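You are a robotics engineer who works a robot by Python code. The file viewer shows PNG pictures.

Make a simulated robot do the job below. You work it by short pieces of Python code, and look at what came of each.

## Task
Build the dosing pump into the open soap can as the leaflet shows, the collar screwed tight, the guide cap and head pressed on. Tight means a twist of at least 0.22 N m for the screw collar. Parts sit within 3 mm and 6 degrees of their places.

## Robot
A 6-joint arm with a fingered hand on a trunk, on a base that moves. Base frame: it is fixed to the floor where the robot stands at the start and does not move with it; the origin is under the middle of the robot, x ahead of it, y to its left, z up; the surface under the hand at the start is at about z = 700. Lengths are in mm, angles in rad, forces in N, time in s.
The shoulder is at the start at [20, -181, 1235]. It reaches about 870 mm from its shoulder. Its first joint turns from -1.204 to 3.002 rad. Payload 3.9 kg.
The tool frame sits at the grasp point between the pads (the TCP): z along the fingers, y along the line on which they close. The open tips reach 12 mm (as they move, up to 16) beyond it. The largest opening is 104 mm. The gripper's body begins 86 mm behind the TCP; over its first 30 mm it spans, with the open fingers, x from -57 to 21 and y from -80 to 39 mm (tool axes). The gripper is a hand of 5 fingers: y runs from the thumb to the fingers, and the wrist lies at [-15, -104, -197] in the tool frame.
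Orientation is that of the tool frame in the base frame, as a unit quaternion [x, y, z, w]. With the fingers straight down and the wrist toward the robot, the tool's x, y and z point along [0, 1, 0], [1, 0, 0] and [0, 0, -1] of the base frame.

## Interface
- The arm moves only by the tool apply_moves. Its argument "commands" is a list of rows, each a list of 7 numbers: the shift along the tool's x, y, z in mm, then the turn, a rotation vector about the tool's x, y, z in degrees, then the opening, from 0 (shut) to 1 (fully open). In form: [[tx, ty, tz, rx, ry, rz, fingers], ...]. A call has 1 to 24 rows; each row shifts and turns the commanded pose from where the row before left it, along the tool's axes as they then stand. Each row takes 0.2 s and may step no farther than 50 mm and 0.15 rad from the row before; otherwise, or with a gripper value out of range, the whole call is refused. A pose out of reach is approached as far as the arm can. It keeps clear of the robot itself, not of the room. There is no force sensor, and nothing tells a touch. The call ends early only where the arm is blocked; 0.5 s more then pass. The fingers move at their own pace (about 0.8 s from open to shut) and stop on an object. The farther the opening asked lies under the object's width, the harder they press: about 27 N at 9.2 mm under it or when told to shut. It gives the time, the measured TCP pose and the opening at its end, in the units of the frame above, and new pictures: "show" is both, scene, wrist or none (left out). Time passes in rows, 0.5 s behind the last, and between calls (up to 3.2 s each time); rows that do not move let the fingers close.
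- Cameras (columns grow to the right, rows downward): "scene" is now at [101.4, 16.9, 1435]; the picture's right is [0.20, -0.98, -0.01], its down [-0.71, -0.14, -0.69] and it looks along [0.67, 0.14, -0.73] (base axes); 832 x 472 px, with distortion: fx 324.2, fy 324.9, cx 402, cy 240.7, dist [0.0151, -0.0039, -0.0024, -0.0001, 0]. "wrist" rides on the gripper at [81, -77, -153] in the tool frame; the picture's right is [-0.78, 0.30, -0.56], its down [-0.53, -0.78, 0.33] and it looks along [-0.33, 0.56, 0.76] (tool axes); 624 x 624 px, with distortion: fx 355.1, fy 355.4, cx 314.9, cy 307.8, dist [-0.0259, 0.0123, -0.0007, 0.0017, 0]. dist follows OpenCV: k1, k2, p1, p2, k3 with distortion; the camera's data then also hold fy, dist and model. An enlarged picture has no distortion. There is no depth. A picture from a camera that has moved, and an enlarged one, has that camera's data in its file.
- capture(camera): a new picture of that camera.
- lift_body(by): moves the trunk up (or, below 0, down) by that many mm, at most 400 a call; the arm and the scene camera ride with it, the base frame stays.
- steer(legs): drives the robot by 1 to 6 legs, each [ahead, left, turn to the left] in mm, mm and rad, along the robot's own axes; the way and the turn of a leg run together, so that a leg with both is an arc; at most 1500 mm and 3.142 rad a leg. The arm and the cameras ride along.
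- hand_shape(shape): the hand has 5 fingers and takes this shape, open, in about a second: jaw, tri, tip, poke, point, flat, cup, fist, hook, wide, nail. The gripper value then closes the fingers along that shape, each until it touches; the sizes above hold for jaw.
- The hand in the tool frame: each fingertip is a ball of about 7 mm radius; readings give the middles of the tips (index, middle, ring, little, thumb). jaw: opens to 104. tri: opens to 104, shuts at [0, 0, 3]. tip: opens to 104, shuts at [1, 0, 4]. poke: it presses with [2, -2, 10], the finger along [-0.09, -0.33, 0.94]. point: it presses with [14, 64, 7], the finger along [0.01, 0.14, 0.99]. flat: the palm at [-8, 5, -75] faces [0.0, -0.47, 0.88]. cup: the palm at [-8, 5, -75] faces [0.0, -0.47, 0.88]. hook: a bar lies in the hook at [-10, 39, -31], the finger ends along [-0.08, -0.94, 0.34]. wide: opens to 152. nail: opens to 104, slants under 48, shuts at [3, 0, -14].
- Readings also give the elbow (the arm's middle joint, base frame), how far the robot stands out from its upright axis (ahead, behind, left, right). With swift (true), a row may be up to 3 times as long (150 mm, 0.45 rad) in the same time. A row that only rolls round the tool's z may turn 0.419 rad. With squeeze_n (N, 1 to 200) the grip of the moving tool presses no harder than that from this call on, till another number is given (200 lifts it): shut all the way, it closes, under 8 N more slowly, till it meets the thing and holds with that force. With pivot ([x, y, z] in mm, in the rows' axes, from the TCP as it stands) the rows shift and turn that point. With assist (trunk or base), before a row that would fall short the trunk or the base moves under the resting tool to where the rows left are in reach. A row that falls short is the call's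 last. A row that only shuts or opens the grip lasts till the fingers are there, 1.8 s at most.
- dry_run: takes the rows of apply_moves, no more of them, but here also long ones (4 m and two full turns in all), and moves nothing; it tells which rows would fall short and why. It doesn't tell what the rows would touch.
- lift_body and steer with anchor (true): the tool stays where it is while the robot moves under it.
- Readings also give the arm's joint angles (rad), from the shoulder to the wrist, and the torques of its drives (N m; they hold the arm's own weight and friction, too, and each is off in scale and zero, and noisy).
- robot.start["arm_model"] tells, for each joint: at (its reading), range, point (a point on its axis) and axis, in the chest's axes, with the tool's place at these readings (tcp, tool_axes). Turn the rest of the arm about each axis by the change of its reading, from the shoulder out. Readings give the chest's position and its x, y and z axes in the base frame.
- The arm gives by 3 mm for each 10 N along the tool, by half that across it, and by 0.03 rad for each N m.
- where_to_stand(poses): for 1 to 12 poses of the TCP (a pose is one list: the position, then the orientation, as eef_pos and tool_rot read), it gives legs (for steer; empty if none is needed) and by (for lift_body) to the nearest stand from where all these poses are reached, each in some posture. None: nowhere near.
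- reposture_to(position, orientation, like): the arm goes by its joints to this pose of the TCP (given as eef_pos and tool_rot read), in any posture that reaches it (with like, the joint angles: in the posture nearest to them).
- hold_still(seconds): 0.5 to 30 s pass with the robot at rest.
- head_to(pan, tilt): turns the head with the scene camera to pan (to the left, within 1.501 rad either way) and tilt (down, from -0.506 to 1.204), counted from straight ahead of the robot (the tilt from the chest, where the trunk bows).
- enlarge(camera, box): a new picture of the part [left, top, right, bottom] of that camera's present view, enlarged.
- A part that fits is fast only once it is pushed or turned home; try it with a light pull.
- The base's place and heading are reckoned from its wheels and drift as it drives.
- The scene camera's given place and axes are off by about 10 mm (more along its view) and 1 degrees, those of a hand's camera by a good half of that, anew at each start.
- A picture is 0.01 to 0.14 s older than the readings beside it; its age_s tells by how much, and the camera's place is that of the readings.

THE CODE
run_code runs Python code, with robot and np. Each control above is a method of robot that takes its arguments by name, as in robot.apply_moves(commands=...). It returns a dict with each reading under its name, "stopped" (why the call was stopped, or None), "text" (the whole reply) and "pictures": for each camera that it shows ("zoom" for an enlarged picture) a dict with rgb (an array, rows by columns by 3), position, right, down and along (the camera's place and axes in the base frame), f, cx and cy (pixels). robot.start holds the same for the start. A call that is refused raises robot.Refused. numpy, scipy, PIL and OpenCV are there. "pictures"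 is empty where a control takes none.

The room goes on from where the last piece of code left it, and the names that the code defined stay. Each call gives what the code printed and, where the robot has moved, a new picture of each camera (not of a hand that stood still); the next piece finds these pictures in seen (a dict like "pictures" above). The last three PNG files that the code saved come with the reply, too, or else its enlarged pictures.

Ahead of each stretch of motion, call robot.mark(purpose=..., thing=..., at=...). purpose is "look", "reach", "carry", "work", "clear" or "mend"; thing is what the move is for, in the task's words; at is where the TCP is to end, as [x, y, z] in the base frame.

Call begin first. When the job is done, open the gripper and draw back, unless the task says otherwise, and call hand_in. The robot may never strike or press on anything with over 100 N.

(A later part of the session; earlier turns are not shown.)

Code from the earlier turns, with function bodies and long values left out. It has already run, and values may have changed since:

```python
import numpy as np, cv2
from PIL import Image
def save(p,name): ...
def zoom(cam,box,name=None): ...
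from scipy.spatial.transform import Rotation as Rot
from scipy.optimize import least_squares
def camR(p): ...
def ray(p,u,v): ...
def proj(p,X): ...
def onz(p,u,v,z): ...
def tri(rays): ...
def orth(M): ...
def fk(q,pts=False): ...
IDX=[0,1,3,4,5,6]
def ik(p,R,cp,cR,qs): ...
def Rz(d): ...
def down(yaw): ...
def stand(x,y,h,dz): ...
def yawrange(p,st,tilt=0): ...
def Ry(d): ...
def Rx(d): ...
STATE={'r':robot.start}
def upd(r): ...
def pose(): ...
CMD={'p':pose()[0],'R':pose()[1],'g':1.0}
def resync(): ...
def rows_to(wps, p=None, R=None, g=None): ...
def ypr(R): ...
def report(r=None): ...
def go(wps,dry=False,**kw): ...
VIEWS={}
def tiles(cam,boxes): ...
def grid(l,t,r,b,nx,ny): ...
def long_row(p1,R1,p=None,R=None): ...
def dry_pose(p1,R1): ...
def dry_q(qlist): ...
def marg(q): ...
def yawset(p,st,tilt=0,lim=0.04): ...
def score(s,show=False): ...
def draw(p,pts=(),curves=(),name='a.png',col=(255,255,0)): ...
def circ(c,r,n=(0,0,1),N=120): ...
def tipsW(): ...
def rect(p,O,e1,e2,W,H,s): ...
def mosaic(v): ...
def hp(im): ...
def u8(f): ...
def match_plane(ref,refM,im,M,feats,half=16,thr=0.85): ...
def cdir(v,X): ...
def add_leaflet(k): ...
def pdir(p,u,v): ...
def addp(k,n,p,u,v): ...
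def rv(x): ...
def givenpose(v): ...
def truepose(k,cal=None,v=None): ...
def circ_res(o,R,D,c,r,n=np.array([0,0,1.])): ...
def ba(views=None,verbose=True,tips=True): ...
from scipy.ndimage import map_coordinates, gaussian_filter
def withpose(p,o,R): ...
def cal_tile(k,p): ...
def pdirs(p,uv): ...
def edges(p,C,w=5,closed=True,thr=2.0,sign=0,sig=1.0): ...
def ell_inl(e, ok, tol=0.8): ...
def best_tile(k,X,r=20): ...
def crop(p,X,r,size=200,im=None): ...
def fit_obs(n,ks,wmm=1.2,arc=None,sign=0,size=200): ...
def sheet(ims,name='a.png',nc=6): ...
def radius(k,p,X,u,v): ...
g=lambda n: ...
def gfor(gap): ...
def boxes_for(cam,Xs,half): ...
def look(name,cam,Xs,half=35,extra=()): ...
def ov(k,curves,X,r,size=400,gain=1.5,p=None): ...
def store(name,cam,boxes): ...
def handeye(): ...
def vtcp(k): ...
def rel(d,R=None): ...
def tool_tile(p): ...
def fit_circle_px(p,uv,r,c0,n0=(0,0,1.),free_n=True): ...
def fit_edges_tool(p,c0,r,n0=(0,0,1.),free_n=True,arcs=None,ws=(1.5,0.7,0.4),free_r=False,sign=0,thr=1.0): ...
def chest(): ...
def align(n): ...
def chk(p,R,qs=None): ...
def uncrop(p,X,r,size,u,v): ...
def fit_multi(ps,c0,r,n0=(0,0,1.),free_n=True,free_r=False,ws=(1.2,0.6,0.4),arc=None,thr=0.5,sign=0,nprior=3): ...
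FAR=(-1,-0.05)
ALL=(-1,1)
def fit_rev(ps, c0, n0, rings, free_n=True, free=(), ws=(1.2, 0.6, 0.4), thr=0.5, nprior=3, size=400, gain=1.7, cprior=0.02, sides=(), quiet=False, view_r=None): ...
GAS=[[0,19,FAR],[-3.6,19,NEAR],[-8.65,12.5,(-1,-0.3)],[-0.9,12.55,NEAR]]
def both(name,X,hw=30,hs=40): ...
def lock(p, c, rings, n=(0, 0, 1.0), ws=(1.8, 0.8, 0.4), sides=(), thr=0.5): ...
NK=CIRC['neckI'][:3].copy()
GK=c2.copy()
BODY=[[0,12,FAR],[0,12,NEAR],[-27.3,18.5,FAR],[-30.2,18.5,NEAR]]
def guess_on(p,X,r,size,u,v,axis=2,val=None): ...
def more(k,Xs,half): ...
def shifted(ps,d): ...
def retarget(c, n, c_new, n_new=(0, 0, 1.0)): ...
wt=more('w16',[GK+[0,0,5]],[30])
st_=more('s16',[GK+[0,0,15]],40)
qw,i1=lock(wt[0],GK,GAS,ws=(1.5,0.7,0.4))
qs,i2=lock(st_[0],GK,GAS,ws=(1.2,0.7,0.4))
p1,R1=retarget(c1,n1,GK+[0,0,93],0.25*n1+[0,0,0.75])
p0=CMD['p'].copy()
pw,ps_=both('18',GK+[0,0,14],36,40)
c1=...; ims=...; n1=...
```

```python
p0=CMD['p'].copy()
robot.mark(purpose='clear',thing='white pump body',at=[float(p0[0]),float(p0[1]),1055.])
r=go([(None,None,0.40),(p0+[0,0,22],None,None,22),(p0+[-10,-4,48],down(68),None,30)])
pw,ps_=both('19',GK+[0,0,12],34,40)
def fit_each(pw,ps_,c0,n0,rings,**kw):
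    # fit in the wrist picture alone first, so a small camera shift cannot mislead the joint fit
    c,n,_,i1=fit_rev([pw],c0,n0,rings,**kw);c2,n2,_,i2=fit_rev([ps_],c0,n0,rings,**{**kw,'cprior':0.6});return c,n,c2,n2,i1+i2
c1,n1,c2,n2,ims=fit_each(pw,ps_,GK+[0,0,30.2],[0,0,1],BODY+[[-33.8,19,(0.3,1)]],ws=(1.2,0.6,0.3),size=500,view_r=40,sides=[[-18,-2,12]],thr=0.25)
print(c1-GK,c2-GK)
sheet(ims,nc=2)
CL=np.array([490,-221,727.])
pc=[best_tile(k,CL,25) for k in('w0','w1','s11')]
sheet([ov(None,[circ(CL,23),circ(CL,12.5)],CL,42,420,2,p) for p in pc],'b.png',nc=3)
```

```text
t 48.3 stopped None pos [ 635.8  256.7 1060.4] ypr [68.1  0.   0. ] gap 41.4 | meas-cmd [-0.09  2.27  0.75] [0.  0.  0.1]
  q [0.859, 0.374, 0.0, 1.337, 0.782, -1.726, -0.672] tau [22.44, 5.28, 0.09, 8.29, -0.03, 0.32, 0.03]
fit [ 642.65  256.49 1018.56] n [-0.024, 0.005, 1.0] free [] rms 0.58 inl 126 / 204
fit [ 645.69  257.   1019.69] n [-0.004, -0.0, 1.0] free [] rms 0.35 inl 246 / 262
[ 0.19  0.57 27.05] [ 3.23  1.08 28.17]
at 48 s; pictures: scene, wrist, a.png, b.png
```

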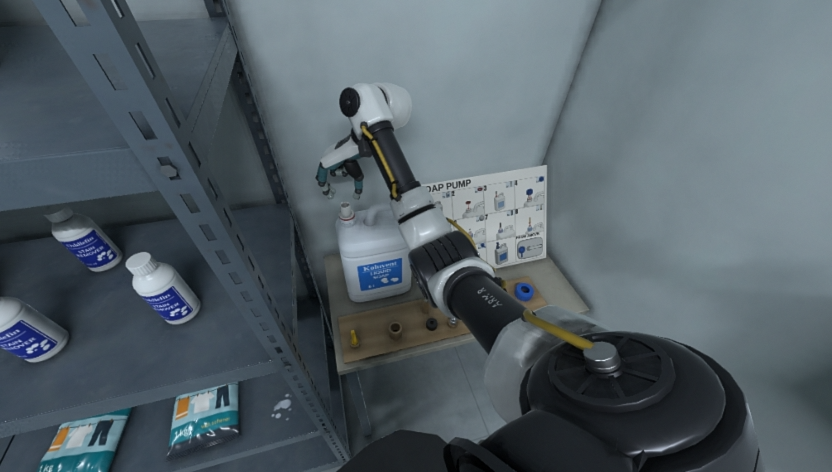

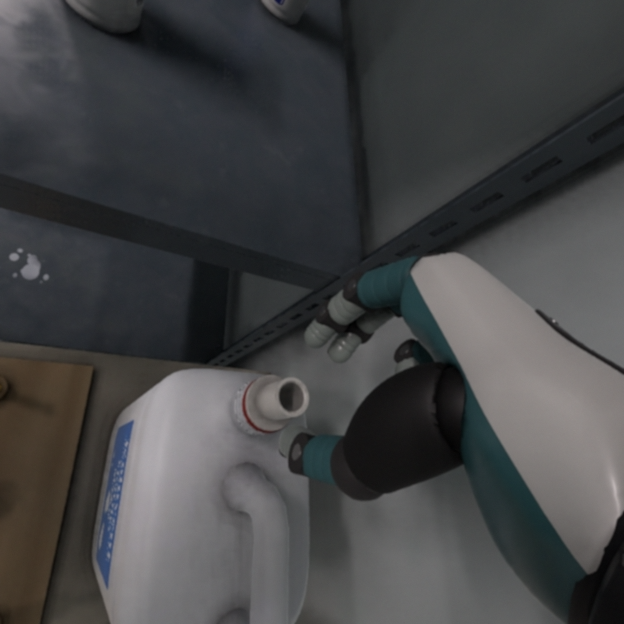

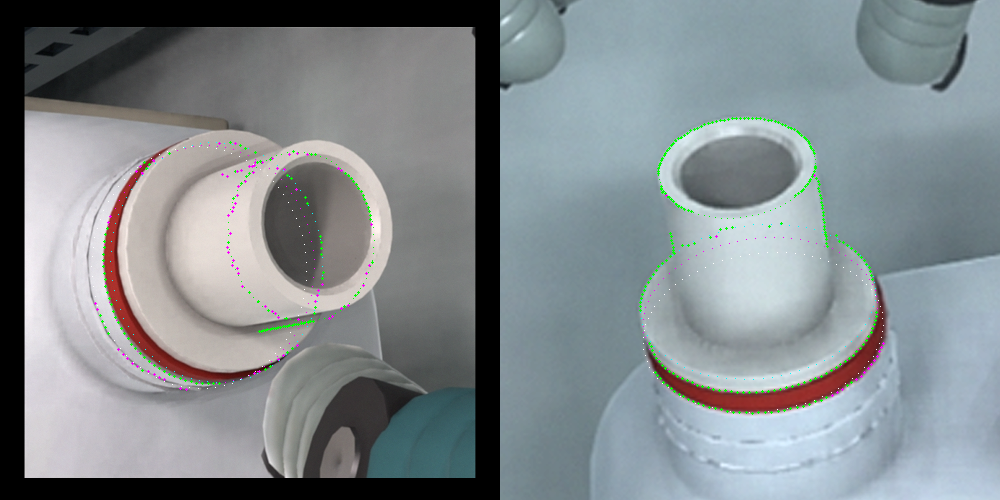

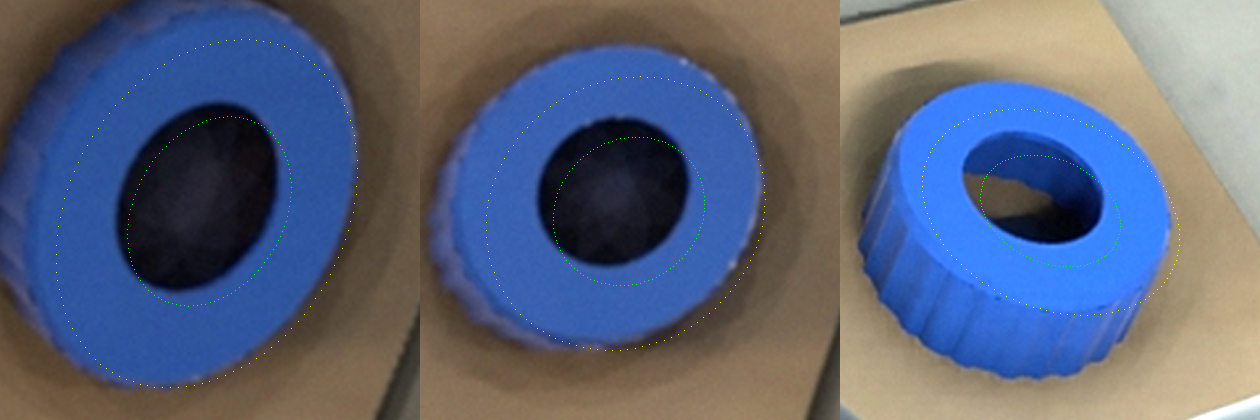

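```python
def coarse(p,c,n,rings,rng=5,sides=()):
    c=np.array(c,float);n=np.array(n,float);n/=np.linalg.norm(n);o=p['position']
    im=gaussian_filter(p['rgb'].astype(np.float32),(1.5,1.5,0));gy,gx=np.gradient(im,axis=(0,1))
    U=[];N=[]
    for dz,r,arc in rings:
        cc=c+dz*n;C=circ(cc,r,n,N=int(30+4*r));uv=proj(p,C);t=np.roll(uv,-1,0)-np.roll(uv,1,0);nn=np.c_[t[:,1],-t[:,0]];nn/=np.linalg.norm(nn,axis=1)[:,None]
        h=o-cc;h-=n*(h@n);h/=np.linalg.norm(h);a=(C-cc)@h/r;m=(a>=arc[0])&(a<=arc[1]);U.append(uv[m]);N.append(nn[m])
    U=np.vstack(U);N=np.vstack(N);z=(c-o)@p['along'];s=p['f']/z;W=int(rng*s);H_,W_=im.shape[:2];best=(-1,0,0)
    for du in range(-W,W+1,2):
        for dv in range(-W,W+1,2):
            u=np.clip((U[:,0]+du).round().astype(int),0,W_-1);v=np.clip((U[:,1]+dv).round().astype(int),0,H_-1)
            gn=np.linalg.norm(gx[v,u]*N[:,:1]+gy[v,u]*N[:,1:],axis=1);sc_=np.sqrt(np.minimum(gn,10)).sum()
            if sc_>best[0]: best=(sc_,du,dv)
    return c+(p['right']*best[1]+p['down']*best[2])/s
STACK=BODY+[[-33.8,19,(0.3,1)]]
c0=coarse(pw,GK+[0,0,30.2],[0,0,1],STACK)
c1,n1,_,ims=fit_rev([pw],c0,[0,0,1],STACK,ws=(0.8,0.5,0.3),size=500,view_r=40,sides=[[-18,-2,12]],thr=0.25);print(c1-GK)
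c2,n2,_,ims=fit_rev([pw,ps_],c1,n1,STACK,ws=(0.8,0.5,0.3),size=500,view_r=40,sides=[[-18,-2,12]],thr=0.25);print(c2-GK)
# can vs static things in the head camera
def shift_px(k0,k1,X,r):
    a=crop(best_tile(k0,X,5),X,r,200)[0];b=crop(best_tile(k1,X,5),X,r,200)[0]
    a,b=[hp(cv2.cvtColor(x,cv2.COLOR_RGB2GRAY)) for x in(a,b)]
    cc=cv2.matchTemplate(b,a[30:170,30:170],cv2.TM_CCOEFF_NORMED);j,k=np.unravel_index(cc.argmax(),cc.shape)
    return np.array([k-30,j-30])*r/100,round(float(cc.max()),2)
more('s19',[g('piston')-[0,0,30],np.array([585,215,800.])],45)
print('thread',shift_px('s10','s19',NK+[-15,0,-16],14),'piston',shift_px('s11','s19',g('piston')-[0,0,30],30))
sheet(ims,nc=2)
```

```text
fit [ 643.97  257.77 1021.85] n [-0.001, -0.002, 1.0] free [] rms 0.35 inl 252 / 267
[ 1.51  1.85 30.33]
fit [ 643.99  257.77 1021.8 ] n [-0.001, -0.002, 1.0] free [] rms 0.45 inl 342 / 432
[ 1.54  1.85 30.28]
thread (array([-0.14, -0.42]), 0.91) piston (array([0., 0.]), 0.98)
at 48 s; pictures: a.png
```

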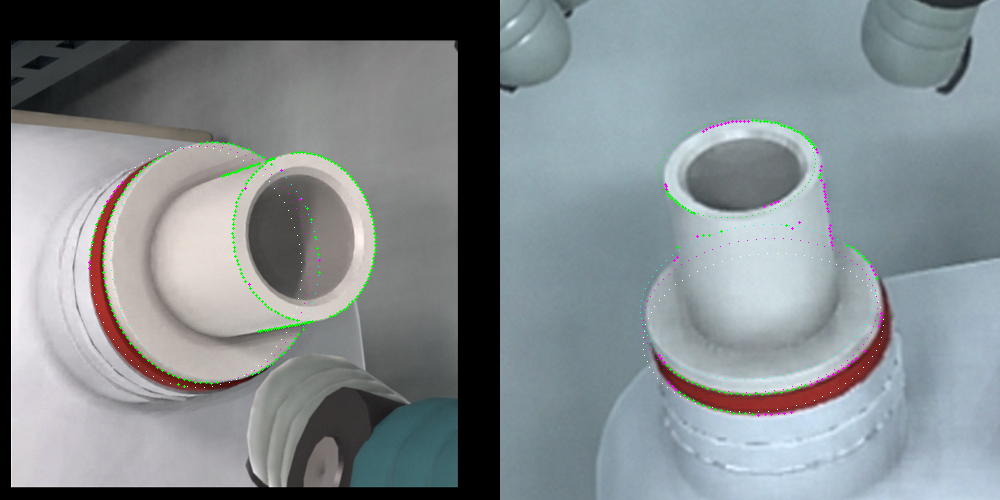

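```python
BT=np.array([643.9,257.0,1021.6])
def unc(p,X,r,size,u,v): return ray(p,*uncrop(p,X,r,size,u,v))
cl,e=tri([unc(pc[0],CL,42,420,198,196),unc(pc[1],CL,42,420,613-420,191),unc(pc[2],CL,42,420,1033-840,187)]);print(cl,e)
COL=[[0,12.7,ALL],[0,25,FAR],[-22,25.8,(0.3,1)]]
c,n,fr,ims=fit_rev(pc,cl,[0,0,1],COL,free_n=False,free=[('r',0,1),('r',1,1),('r',2,0),('r',2,1)],ws=(2,1,0.5),size=420)
CL=c.copy();sheet(ims,nc=3)
# handle: side-on from w14, mid plane x=neck x
hw=cal_tile('w14',VIEWS['w14']['full']);hs=cal_tile('s3',VIEWS['s3']['tiles'][0])
def onx(p,u,v,x):
    o,d=ray(p,u,v);return o+d*(x-o[0])/d[0]
for uv in [(510,262),(516,240),(525,215),(537,192),(552,172),(580,156),(640,148),(715,140)]:
    print(uv,onx(hs,*uv,NK[0])-NK)
Image.fromarray(np.clip(crop(hs,NK+[0,-30,0],70,700)[0]*1.4,0,255).astype(np.uint8)).save('b.png')
```

```text
[ 491.39 -215.99  733.9 ] [0.2, 0.2, 0.2]
fit [ 491.53 -216.16  733.47] n [0.0, 0.0, 1.0] free [ 12.34  24.36 -25.17  24.61] rms 0.37 inl 672 / 675
(510, 262) [  0.   -38.38 -27.5 ]
(516, 240) [  0.   -41.86 -15.88]
(525, 215) [  0.   -46.62  -3.12]
(537, 192) [  0.   -52.43   8.09]
(552, 172) [  0.   -59.23  17.32]
(580, 156) [  0.   -71.07  23.38]
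(640, 148) [  0.   -95.7   22.85]
(715, 140) [   0.   -126.87   21.13]
at 48 s; pictures: a.png, b.png
```

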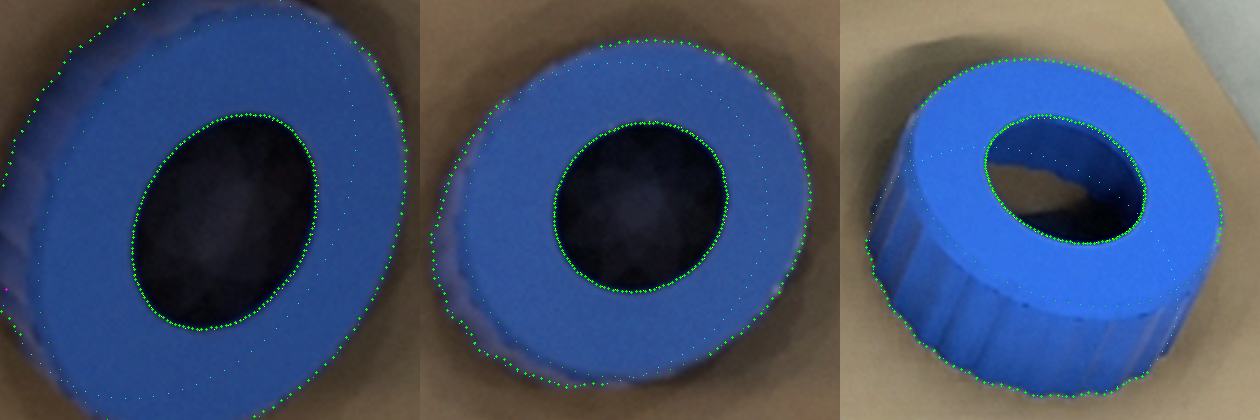

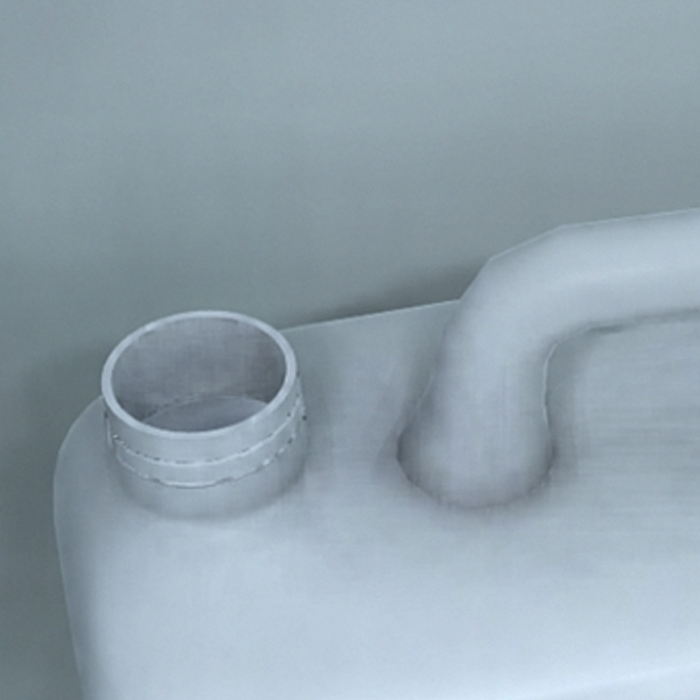

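```python
COL=[[0,12.35,ALL],[0,24.4,FAR],[-24.5,24.6,(0.3,1)]]
def path_q(wps):
    rows,_,_,_=rows_to(wps);p,R=CMD['p'].copy(),CMD['R'].copy();q=np.array(STATE['r']['joint angles']);out=[]
    for row in rows:
        p=p+R@row[:3];R=R@rv(row[3:6]);q,e=ik(p,R,*chest(),q);out.append(np.r_[p,q[IDX],e,marg(q)])
    return np.array(out)
Rc=down(5)
wp=[((560,170,1055),down(52),None,48),((495,-20,1010),down(25),0.5,48),((490,-170,870),down(10),0.6,48),(CL+[0,0,32]-[0,2.5,0],Rc,0.64,40)]
print(path_q(wp));go(wp,dry=True)
```

```text
[[ 610.6   226.28 1058.1     0.72    0.47    1.54    0.85   -1.71   -0.52    0.      0.29]
 [ 585.3   198.14 1056.55    0.57    0.59    1.72    0.92   -1.67   -0.35    0.      0.34]
 [ 560.    170.   1055.      0.42    0.75    1.88    1.01   -1.56   -0.18    0.      0.45]
 [ 547.    132.   1046.      0.23    0.98    1.96    1.11   -1.34   -0.03    0.      0.55]
 [ 534.     94.   1037.     -0.2     1.5     2.02    1.28   -0.78    0.23    0.59    0.5 ]
 [ 521.     56.   1028.     -0.22    1.5     1.97    1.28   -0.84    0.26   23.9     0.55]
 [ 508.     18.   1019.     -0.24    1.51    1.9     1.3    -0.88    0.28   45.29    0.61]
 [ 495.    -20.   1010.     -0.26    1.52    1.82    1.35   -0.9     0.28   64.51    0.7 ]
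 [ 494.    -50.    982.     -0.38    1.55    1.7     1.45   -0.76    0.19   66.15    0.78]
 [ 493.    -80.    954.     -0.52    1.59    1.58    1.68   -0.57    0.01   63.05    0.63]
 [ 492.   -110.    926.     -0.86    1.8     1.32    2.86   -0.33   -0.94   51.4     0.  ]
 [ 491.   -140.    898.     -0.89    1.75    1.31    2.86   -0.24   -0.95   35.21    0.  ]
 [ 490.   -170.    870.     -0.92    1.7     1.3     2.86   -0.16   -0.96   16.37    0.  ]
 [ 490.51 -186.22  835.16   -1.15    1.71    1.43    1.91    0.2     0.06    0.92    0.  ]
 [ 491.02 -202.44  800.32   -1.15    1.69    1.43    2.07    0.21   -0.1    32.09    0.  ]
 [ 491.53 -218.66  765.47   -1.15    1.65    1.43    2.14    0.22   -0.18   63.81    0.  ]]
16 would fall short: row 5, 6, 7, 8, 9 (row 5: the arm can't take that pose from this posture; short by 4.0 mm and 0.017 rad; another posture of the arm reaches the last pose; with assist the robot looks for a place from which the rows are in reach)
fingertips at the last pose, as now bent (base frame): [[519.0, -205.0, 760.0], [520.0, -223.0, 760.0], [487.0, -242.0, 819.0], [487.0, -254.0, 826.0], [463.0, -219.0, 761.0]]
at 48 s; pictures: scene, wrist
```

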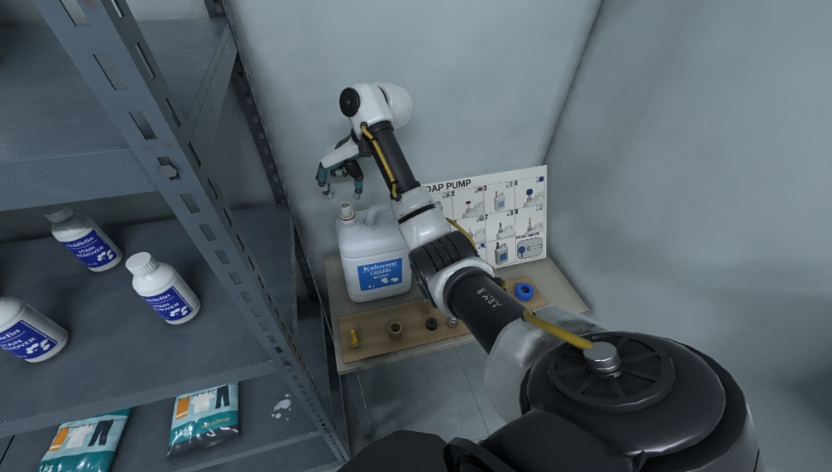

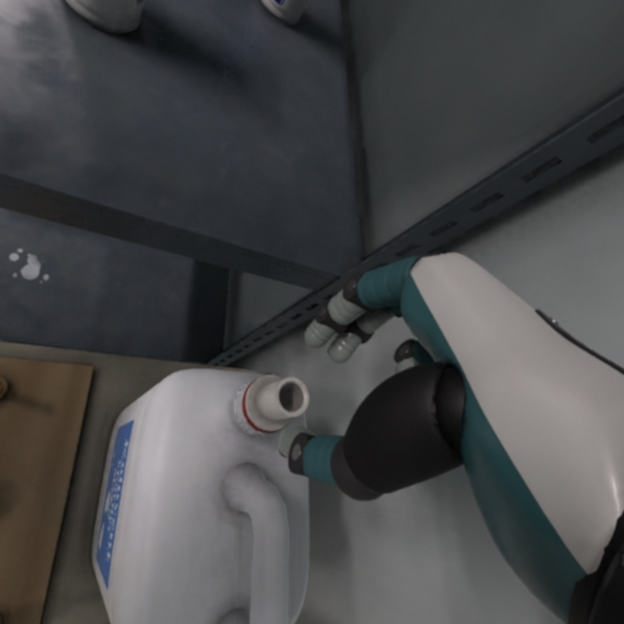

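```python
for yaw in (-45,-30,-15,0):
    print(yaw,[chk(CL+[0,0,dz],down(yaw),[-0.2,0.8,0,1,0.5,-0.5,0.5]) for dz in(-7,60)])
Rc=down(-30)
wp=[((590,170,1055),down(35),None,48),((555,10,1015),down(-10),0.5,48),((520,-150,890),down(-27),0.6,48),(CL+[0,0,32]-[0,2.5,0],Rc,0.64,40)]
print(path_q(wp));go(wp,dry=True)
Image.new('RGB',(8,8)).save('n.png')
```

```text
-45 [(array([-0.11,  0.74,  0.96,  0.17, -0.65,  1.25]), np.float64(0.0), np.float64(0.61)), (array([-0.35,  0.94,  1.29,  0.3 , -0.8 ,  1.42]), np.float64(0.0), np.float64(0.8))]
-30 [(array([-0.16,  0.78,  0.97,  0.35, -0.49,  0.93]), np.float64(0.0), np.float64(0.62)), (array([-0.43,  1.  ,  1.28,  0.4 , -0.58,  1.21]), np.float64(0.0), np.float64(0.72))]
-15 [(array([-0.18,  0.83,  0.96,  0.75, -0.39,  0.4 ]), np.float64(0.0), np.float64(0.61)), (array([-0.48,  1.05,  1.26,  0.64, -0.4 ,  0.84]), np.float64(0.0), np.float64(0.68))]
0 [(array([-0.12,  0.9 ,  0.88,  1.35, -0.43, -0.37]), np.float64(0.0), np.float64(0.53)), (array([-0.46,  1.11,  1.23,  1.19, -0.33,  0.15]), np.float64(0.0), np.float64(0.69))]
[[ 626.71  237.54 1058.72    0.78    0.42    1.45    0.78   -1.7    -0.54    0.      0.31]
 [ 617.54  220.66 1057.79    0.7     0.47    1.56    0.77   -1.67   -0.41    0.      0.33]
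 [ 608.36  203.77 1056.86    0.62    0.51    1.66    0.76   -1.65   -0.27    0.      0.36]
 [ 599.18  186.89 1055.93    0.55    0.56    1.75    0.74   -1.62   -0.13    0.      0.38]
 [ 590.    170.   1055.      0.48    0.62    1.82    0.71   -1.6     0.      0.      0.41]
 [ 584.17  143.33 1048.33    0.39    0.7     1.88    0.7    -1.54    0.15    0.      0.47]
 [ 578.33  116.67 1041.67    0.3     0.79    1.92    0.68   -1.48    0.31    0.      0.53]
 [ 572.5    90.   1035.      0.19    0.89    1.95    0.67   -1.42    0.49    0.      0.56]
 [ 566.67   63.33 1028.33    0.08    1.      1.97    0.66   -1.35    0.68    0.      0.54]
 [ 560.83   36.67 1021.67   -0.05    1.14    1.99    0.65   -1.26    0.9     0.      0.53]
 [ 555.     10.   1015.     -0.27    1.39    1.99    0.67   -1.11    1.23    1.73    0.52]
 [ 548.    -22.    990.     -0.35    1.39    1.93    0.63   -1.06    1.29    9.82    0.58]
 [ 541.    -54.    965.     -0.44    1.4     1.86    0.59   -0.99    1.36   15.11    0.65]
 [ 534.    -86.    940.     -0.53    1.41    1.79    0.56   -0.91    1.45   17.18    0.62]
 [ 527.   -118.    915.     -0.63    1.42    1.7     0.51   -0.8     1.55   15.58    0.52]
 [ 520.   -150.    890.     -0.74    1.43    1.61    0.46   -0.68    1.67    9.81    0.41]
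 [ 512.88 -167.17  858.87   -0.65    1.28    1.55    0.42   -0.66    1.53    0.      0.5 ]
 [ 505.76 -184.33  827.74   -0.5     1.1     1.44    0.4    -0.67    1.32    0.      0.65]
 [ 498.64 -201.5   796.61   -0.41    0.99    1.31    0.39   -0.62    1.19    0.      0.74]
 [ 491.53 -218.66  765.47   -0.32    0.9     1.16    0.39   -0.56    1.07    0.      0.81]]
20 would fall short: row 11, 12, 13, 14, 15, 16 (row 11: the arm can't take that pose from this posture; short by 13.0 mm and 0.052 rad; another posture of the arm reaches the last pose; with assist the robot looks for a place from which the rows are in reach)
fingertips at the last pose, as now bent (base frame): [[520.0, -223.0, 760.0], [511.0, -238.0, 760.0], [472.0, -235.0, 819.0], [466.0, -245.0, 826.0], [466.0, -202.0, 761.0]]
at 48 s; pictures: scene, wrist, n.png
```

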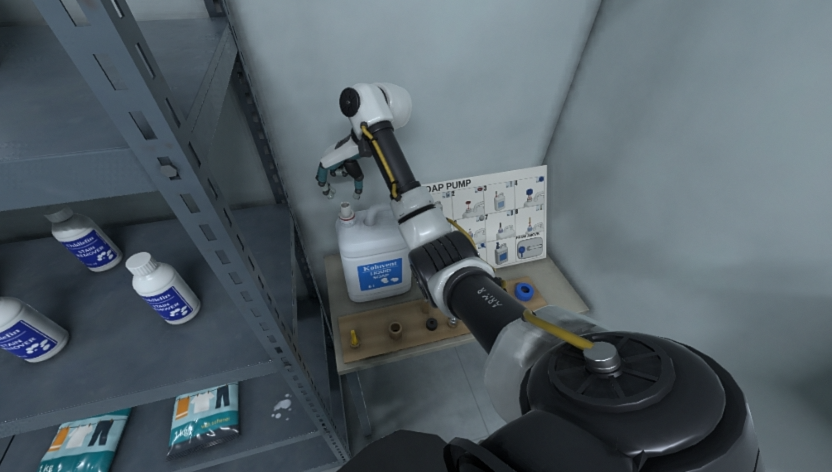

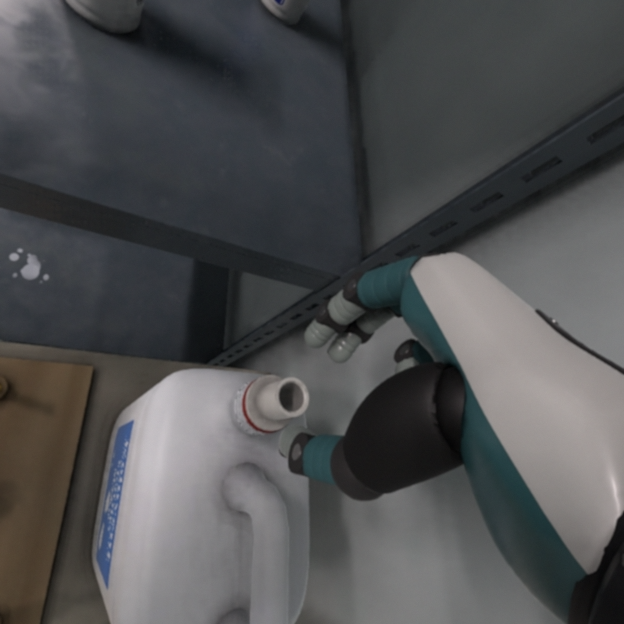

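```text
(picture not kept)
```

```python
wp=[((622,165,1058),down(36),None,48,8.3),((600,15,1008),down(-10),0.5,48,8.3),((558,-135,880),down(-28),0.6,48),(CL+[0,0,32]-[0,2.5,0],Rc,0.64,40)]
Q=path_q(wp);print(Q[:,[4,9,10]].T)
rows=rows_to(wp)[0];txt=robot.dry_run(commands=rows)['text'];print(txt)
if 'every row' in txt and Q[:,4].max()<1.25:
    robot.mark(purpose='reach',thing='blue screw collar',at=[float(CL[0]),float(CL[1]),726.])
    r=go(wp)
    v=look('w20','wrist',[CL-[0,0,8]],[40]);pw=cal_tile('w20',v['tiles'][0])
    c,n,fr,ims=fit_rev([pw],coarse(pw,CL,[0,0,1],COL),[0,0,1],COL,free_n=False,ws=(1,0.6,0.4),size=600,cprior=0.3)
    p,R=vtcp('w20');print('in tool',R.T@(c-p));sheet(ims,nc=1)
```

```text
[[0.43 0.48 0.53 0.58 0.64 0.7  0.75 0.8  0.85 0.89 0.98 1.04 1.08 1.08 1.06 1.04 1.   0.95 0.9 ]
 [0.   0.   0.   0.   0.   0.   0.   0.   0.   0.   0.   0.   0.   0.   0.   0.   0.   0.   0.  ]
 [0.32 0.36 0.39 0.42 0.47 0.51 0.55 0.58 0.6  0.62 0.73 0.79 0.84 0.91 0.9  0.84 0.82 0.81 0.81]]
every row is in reach
fingertips at the last pose, as now bent (base frame): [[520.0, -223.0, 760.0], [511.0, -238.0, 760.0], [472.0, -235.0, 819.0], [465.0, -245.0, 826.0], [466.0, -202.0, 761.0]]
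t 53.5 stopped None pos [ 491.7 -214.1  764.9] ypr [-30.16   0.16   0.04] gap 67.3 | meas-cmd [ 0.17  4.56 -0.57] [ 0.16 -0.04 -0.16]
  q [-0.326, 0.901, 0.0, 1.185, 0.368, -0.572, 1.103] tau [4.26, 17.64, 0.01, 2.88, -0.84, 0.07, -0.04]
fit [ 493.65 -215.79  732.47] n [0.0, 0.0, 1.0] free [] rms 0.54 inl 122 / 170
in tool [-1.3   1.69 31.86]
at 54 s; pictures: scene, wrist, a.png
```

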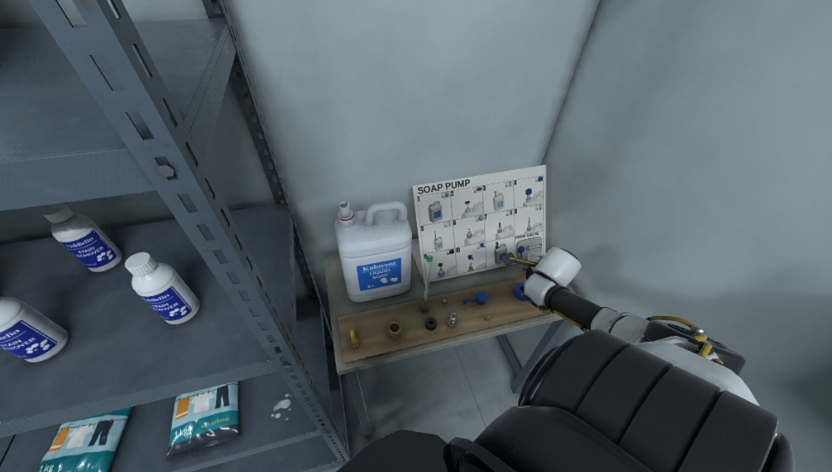

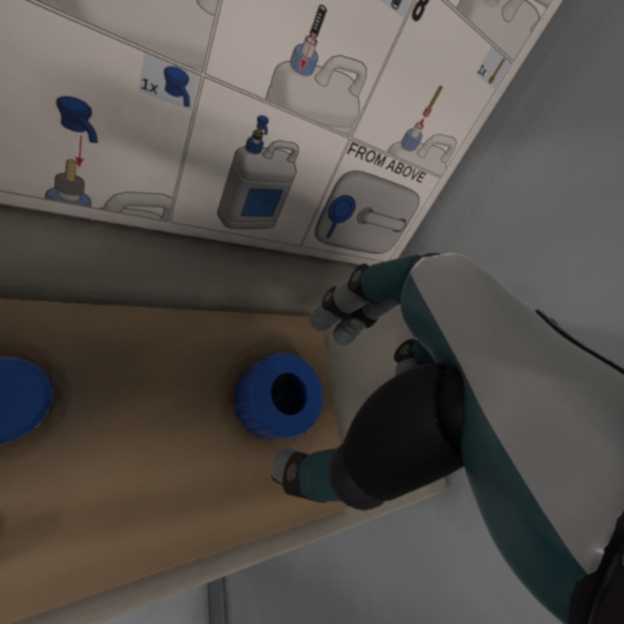

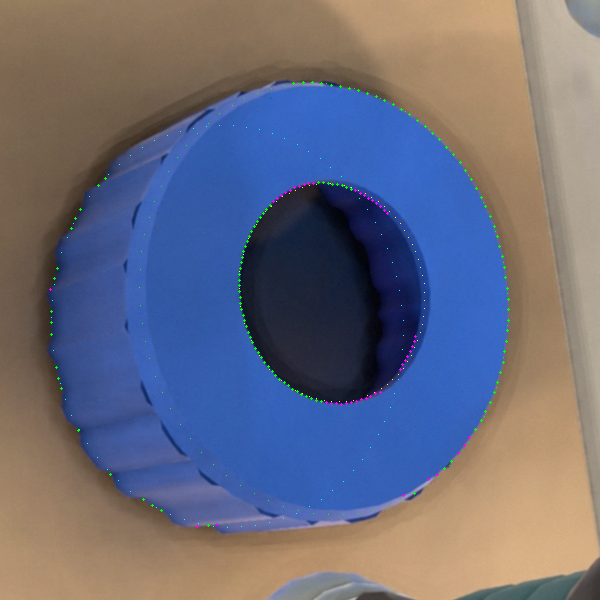

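```python
CLw=c.copy()
d=R.T@(c+[0,0,-11]-p)-[0,-1.2,3.5];print(d)
r=go([(rel([d[0],d[1],d[2]-15]),None,None,27),(rel(d),None,None,15)])
r=go([(None,None,0.0)],squeeze_n=8)
print(r['fingertips'])
v=look('w21','wrist',[CLw-[0,0,8]],[40]);pt=tool_tile(v['tiles'][0])
COL=[[-0.3,12.4,(0.1,1)],[-1.2,24.2,FAR],[-24.3,24.7,(0.3,1)],[0,22.7,(0.2,1)],[0,12.9,(-1,-0.2)]]
pw20=cal_tile('w20',VIEWS['w20']['tiles'][0])
c,n,fr,ims=fit_rev([pw20],CLw,[0,0,1],COL,free_n=False,ws=(0.7,0.4),size=600,cprior=3,thr=0.15,gain=2.2,free=[('r',0,1),('r',1,1),('r',2,0),('r',3,1),('r',4,1)])
sheet(ims+[np.clip(cv2.resize(pt['rgb'],(600,600))*2.0,0,255).astype(np.uint8)],nc=2)
```

```text
[-1.33  2.9  39.36]
t 54.4 stopped None pos [ 493.9 -216.9  725.6] ypr [-30.16   0.16   0.04] gap 67.4 | meas-cmd [ 0.53  4.36 -0.52] [ 0.16 -0.04 -0.16]
  q [-0.15, 0.784, 0.0, 0.96, 0.365, -0.492, 0.916] tau [4.53, 17.73, 0.49, 3.33, -0.94, 0.42, 0.02]
t 56.0 stopped None pos [ 493.4 -216.9  725.9] ypr [-30.16   0.16   0.04] gap 42.3 | meas-cmd [ 0.03  4.36 -0.22] [ 0.16 -0.04 -0.16]
  q [-0.154, 0.784, 0.0, 0.965, 0.36, -0.494, 0.923] tau [5.4, 17.89, 0.0, 3.55, -0.88, 0.3, 0.0]
[[8.9, 27.0, 4.0], [-8.8, 27.8, 4.1], [-24.7, -6.4, -56.6], [-36.2, -7.7, -63.6], [0.9, -32.3, 3.4]]
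fit [ 493.75 -216.37  732.5 ] n [0.0, 0.0, 1.0] free [ 12.72  24.62 -25.74  22.74  12.54] rms 0.42 inl 185 / 221
at 56 s; pictures: scene, wrist, a.png
```

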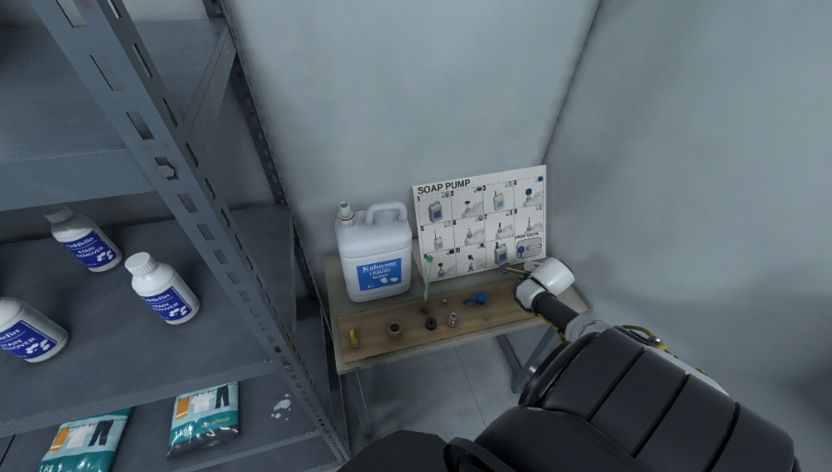

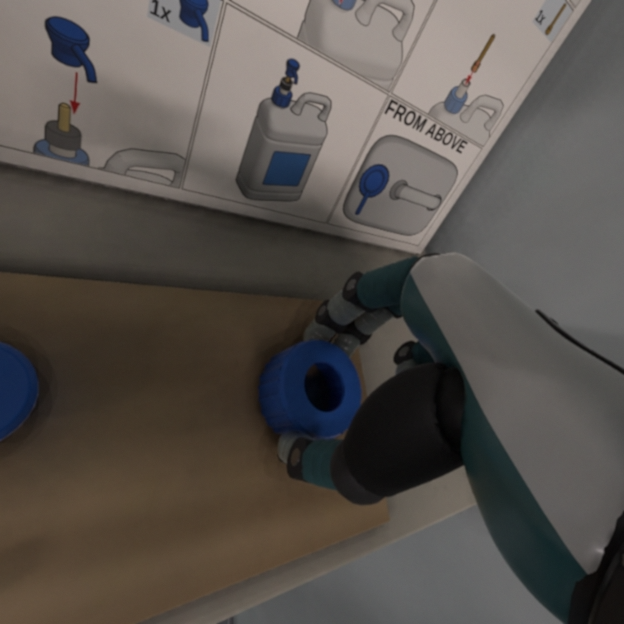

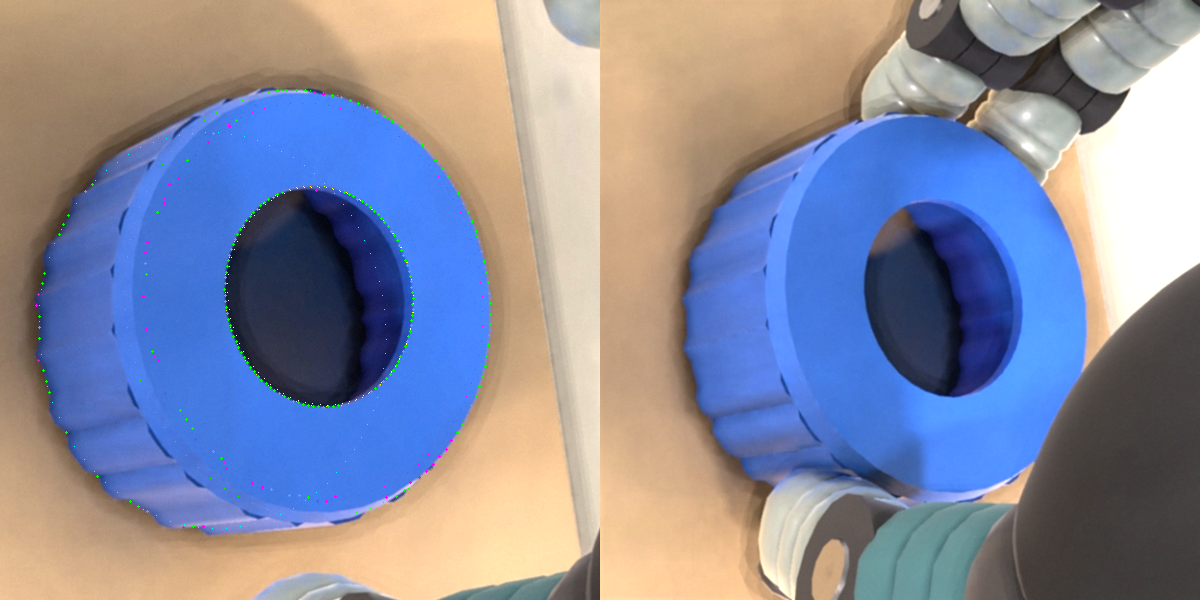

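```python
COL=[[0,12.62,ALL],[0,24.05,FAR],[-25,24.9,(0.3,1)],[0,24.05,(0.3,1)]]
cc_,nc_,fr,ims=fit_rev([pt],coarse(pt,[0,-1.5,-7.5],[0,0,-1],COL),[0,0,-1],COL,ws=(0.7,0.4,0.3),size=600,thr=0.15,gain=2.2)
p0=CMD['p'].copy()
Rp=down(90)
tgt=BT+[0,0,36]-Rp@cc_-np.array([-0.5,2.0,0])
wp=[(p0+[0,0,14],None,None,14),(p0+[2,3,50],None,None,36),((558,-135,885),down(-24),None,45),((602,15,1012),down(2),None,45,8.3),((628,165,1062),down(48),None,45,8.3),(tgt,Rp,None,30,8.3)]
Q=path_q(wp);print(len(Q),Q[:,[4,9,10]].T)
rows=rows_to(wp)[0];txt=robot.dry_run(commands=rows[:24])['text'];print(txt)
if 'every row' in txt and Q[:,4].max()<1.25 and Q[:,9].max()<0.5:
    robot.mark(purpose='carry',thing='blue screw collar onto the neck of the soap can',at=[644,258,995])
    r=go(wp);print(r['fingertips'])
    pw,ps_=both('22',BT+[0,0,8],45,50)
    sheet([np.clip(pw['rgb']*1.6,0,255).astype(np.uint8),ov(None,[],BT+[0,0,8],50,624,1.5,ps_)],nc=2)
```

```text
fit [-0.22 -1.17 -8.06] n [-0.008, 0.003, -1.0] free [] rms 0.42 inl 224 / 233
24 [[0.82 0.87 0.93 0.98 1.04 1.08 1.1  1.15 1.16 1.13 1.07 0.99 0.93 0.86 0.8  0.73 0.66 0.6  0.56 0.52 0.48 0.43 0.39 0.35]
 [0.   0.   0.   0.   0.   0.   0.   0.   0.   0.   0.   0.   0.   0.   0.   0.   0.   0.   0.   0.   0.   0.   0.   0.  ]
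 [0.67 0.76 0.82 0.8  0.8  0.82 0.87 0.88 0.84 0.79 0.76 0.74 0.69 0.64 0.58 0.52 0.46 0.39 0.36 0.32 0.29 0.25 0.23 0.21]]
every row is in reach
fingertips at the last pose, as now bent (base frame): [[634.0, 285.0, 1046.0], [652.0, 285.0, 1046.0], [668.0, 251.0, 1107.0], [679.0, 250.0, 1114.0], [643.0, 226.0, 1047.0]]
t 62.3 stopped None pos [ 643.2  257.3 1050.8] ypr [89.77  0.   -0.57] gap 41.3 | meas-cmd [-0.98  1.13  1.26] [ 0.57 -0.   -0.23]
  q [1.045, 0.356, 0.0, 0.97, 0.855, -1.81, -1.127] tau [23.74, 5.26, 0.08, 9.03, 0.18, 0.11, 0.02]
[[8.9, 27.0, 4.0], [-8.5, 26.3, 4.0], [-25.7, -4.7, -65.7], [-37.2, -5.6, -70.9], [1.1, -31.6, 2.4]]
at 62 s; pictures: scene, wrist, a.png
```

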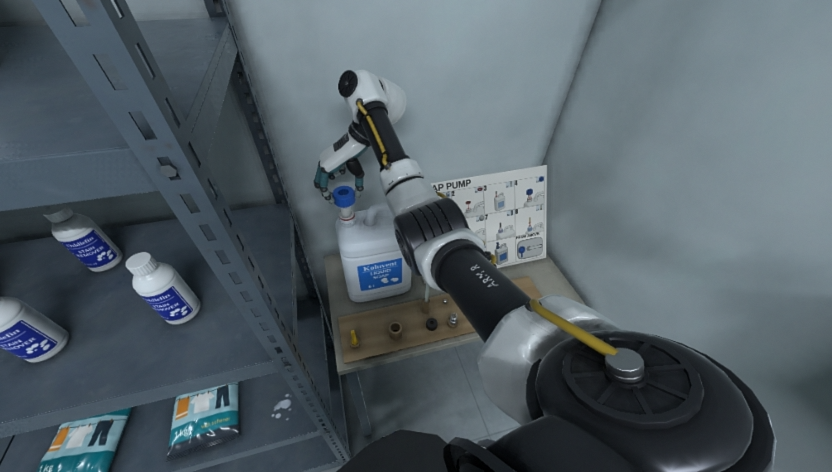

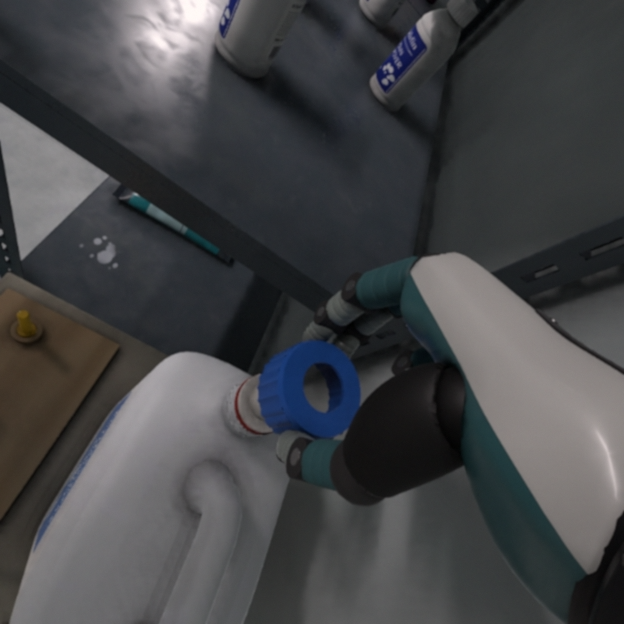

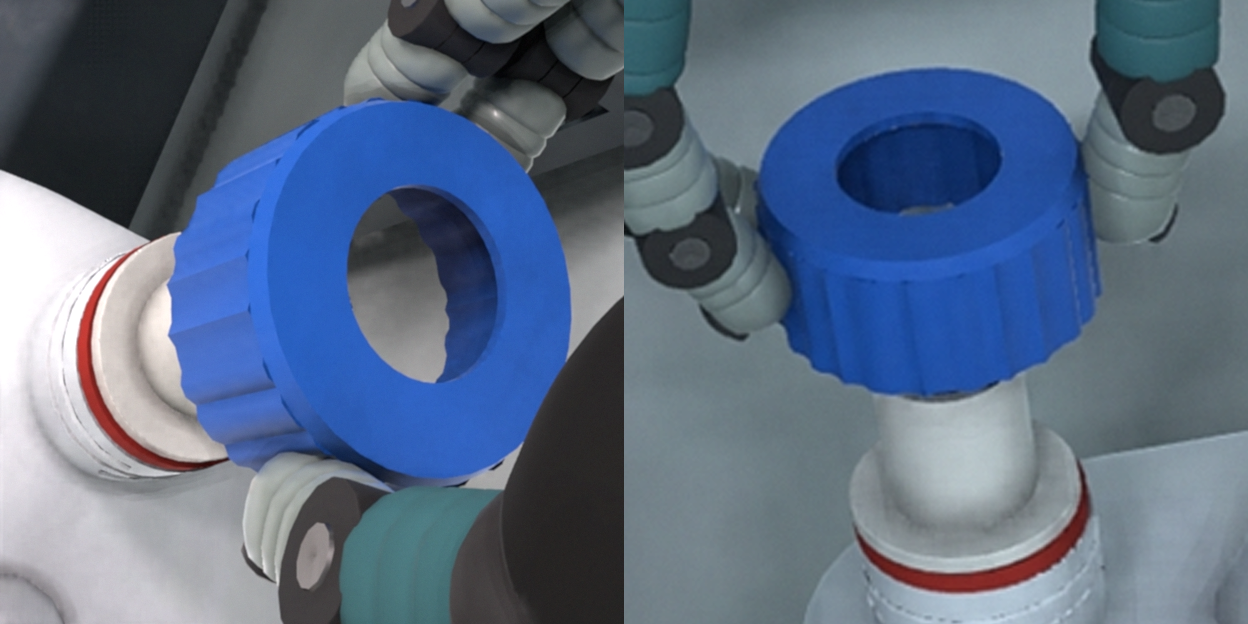

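```python
LOW=[[-27.3,18.5,(0.15,1)],[-30.2,18.5,(0.25,1)],[-33.8,19,(0.25,1)]]
def lock2(p,c,rings,sides=(),rng=4,cprior=0.8):
    c0=coarse(p,c,[0,0,1],rings,rng)
    c1,_,_,im=fit_rev([p],c0,[0,0,1],rings,free_n=False,ws=(0.6,0.4,0.3),cprior=cprior,quiet=True,sides=sides,thr=0.3,size=300)
    print('lock shift',np.array(c)-c1);return dict(p,position=p['position']+(np.array(c)-c1)),im[0]
qw,i1=lock2(pw,BT,LOW);qs,i2=lock2(ps_,BT,LOW)
p,R=vtcp('w22')
c0=coarse(qw,p+R@cc_,R@nc_,COL)
c1,n1,_,i3=fit_rev([qw],c0,R@nc_,COL,ws=(0.8,0.4,0.3),size=300,thr=0.15,gain=2.2);print(c1-BT)
c2,n2,_,i4=fit_rev([qw,qs],c1,n1,COL,ws=(0.8,0.5,0.3),size=300,thr=0.15,gain=2.2);print(c2-BT)
sheet([i1,i2]+i4,nc=4)
```

```text
lock shift [-1.65 -0.76  5.8 ]
lock shift [ 0.27  0.23 -0.18]
fit [ 643.14  256.1  1062.21] n [0.029, 0.025, 0.999] free [] rms 0.51 inl 168 / 211
[-0.76 -0.9  40.61]
fit [ 643.16  256.12 1062.16] n [0.029, 0.025, 0.999] free [] rms 0.56 inl 218 / 284
[-0.74 -0.88 40.56]
at 62 s; pictures: a.png
```

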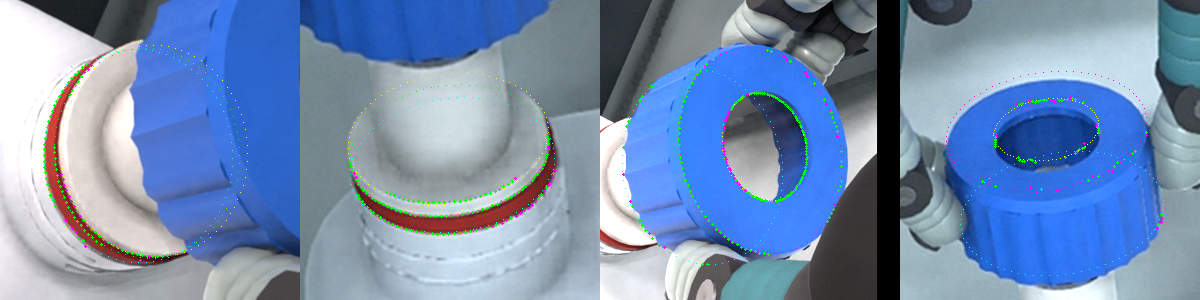

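```python
import inspect
def redness(p):
    f=p['rgb'].astype(np.float32);x=np.clip((f[...,0]-f[...,1])/(f[...,0]+f[...,1]+10)*400,0,255)
    q={k:v for k,v in p.items() if not k.startswith('_sm')};q['rgb']=np.repeat(x[...,None],3,2).astype(np.uint8);return q
def blueness(p):
    f=p['rgb'].astype(np.float32);x=np.clip((f[...,2]-f[...,0])/(f[...,2]+f[...,0]+10)*400,0,255)
    q={k:v for k,v in p.items() if not k.startswith('_sm')};q['rgb']=np.repeat(x[...,None],3,2).astype(np.uint8);return q
def lock2d(p,c,rings,n=(0,0,1.),rng=4,ws=(0.7,0.4),thr=0.5,size=300,show=None):
    c=np.array(c,float);n=np.array(n,float);o=p['position'];Rm=camR(p);d=(c-o)/np.linalg.norm(c-o);a=np.cross(d,p['down']);a/=np.linalg.norm(a);b=np.cross(d,a)
    c0=coarse(p,c,n,rings,rng) if rng else c;x=np.array([(c0-c)@a,(c0-c)@b])
    for wmm in ws:
        cc=c+x[0]*a+x[1]*b;obs=[]
        for dz,r,arc in rings:
            k=cc+dz*n;C=circ(k,r,n,N=120);e,ok=edges(p,C,max(2,wmm*p['f']/np.linalg.norm(k-o)),thr=thr)
            h=o-k;h-=n*(h@n);h/=np.linalg.norm(h);t=(C-k)@h/r;ok&=(t>=arc[0])&(t<=arc[1]);obs.append((dz,r,pdirs(p,e[ok]),e[ok]))
        s=least_squares(lambda x:np.concatenate([circ_res(o,Rm,D,c+x[0]*a+x[1]*b+dz*n,r,n)*p['f'] for dz,r,D,_ in obs if len(D)]),x,loss='cauchy',f_scale=0.7);x=s.x
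    sh=-(x[0]*a+x[1]*b);print('lock',sh,'inl',(np.abs(s.fun)<1.2).sum(),'/',len(s.fun))
    q=dict(show or p,position=o+sh);zc=np.mean([r[0] for r in rings])
    return q,ov(None,[circ(c+dz*n,r,n,100) for dz,r,_ in rings],c+zc*n,1.5*max(r[1] for r in rings),size,1.5,q)
RED=[[-30.2,18.5,(0.25,1)],[-33.8,19,(0.25,1)]]
qw,i1=lock2d(redness(pw),BT,RED,show=pw,thr=3,size=400);qs,i2=lock2d(redness(ps_),BT,RED,show=ps_,thr=3,size=400)
c0=coarse(qw,p+R@cc_,R@nc_,COL)
c1,n1,_,i3=fit_rev([qw],c0,R@nc_,COL,ws=(0.8,0.4,0.3),size=400,thr=0.15,gain=2.2);print(c1-BT)
c2,n2,_,i4=fit_rev([qw,qs],c1,n1,COL,ws=(1.0,0.5,0.3),size=400,thr=0.15,gain=2.2);print(c2-BT)
sheet([i1,i2]+i4,nc=2)
```

```text
lock [-0.08  0.46  0.14] inl 66 / 86
lock [0.13 0.31 0.16] inl 100 / 100
fit [ 643.97  256.75 1059.03] n [-0.002, -0.007, 1.0] free [] rms 0.54 inl 221 / 230
[ 0.07 -0.25 37.43]
fit [ 643.88  256.64 1059.17] n [0.001, -0.007, 1.0] free [] rms 0.52 inl 447 / 494
[-0.02 -0.36 37.57]
at 62 s; pictures: a.png
```

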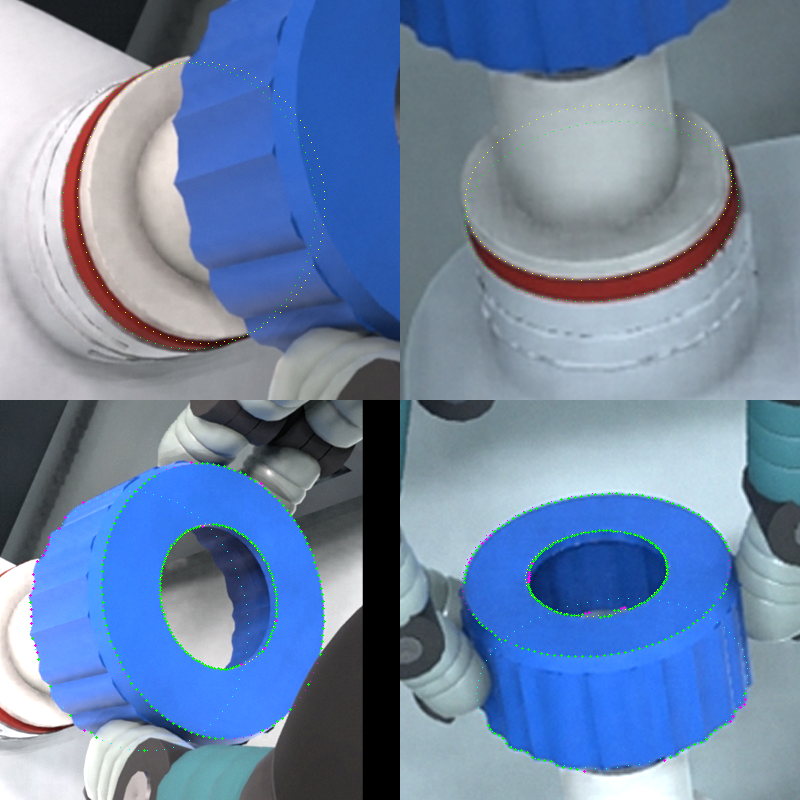

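```python
p0=CMD['p'].copy()
r=go([(p0+[0,0.3,-20],None,None,20),(p0+[0,0.3,-32],None,None,12)])
pw,ps_=both('23',BT+[0,0,-8],40,45)
p,R=vtcp('w23')
c0=coarse(pw,BT+[0,0,5.5],[0,0,1],COL)
c1,n1,_,i3=fit_rev([pw],c0,[0,0,1],COL,ws=(0.8,0.4,0.3),size=400,thr=0.15,gain=2.2);print(c1-BT)
qs,i2=lock2d(redness(ps_),BT,RED,show=ps_,thr=3,size=400)
sheet([ov(None,[circ(BT,12),circ(BT,9.8)],BT,36,624,1.8,pw),ov(None,[circ(BT,12),circ(BT,9.8),circ(c1,12.62)],BT+[0,0,-8],42,624,1.5,ps_)],nc=2)
```

```text
t 63.4 stopped None pos [ 642.6  257.9 1018.9] ypr [90.    0.   -0.34] gap 41.1 | meas-cmd [-1.58  1.43  1.36] [ 0.34 -0.    0.  ]
  q [1.007, 0.351, 0.0, 0.939, 0.848, -1.752, -1.173] tau [23.21, 4.34, -0.06, 8.44, -0.03, 0.19, 0.06]
fit [ 643.    255.98 1026.3 ] n [-0.005, -0.009, 1.0] free [] rms 0.54 inl 209 / 234
[-0.9  -1.02  4.7 ]
lock [0.15 0.37 0.18] inl 98 / 99
at 63 s; pictures: scene, wrist, a.png
```

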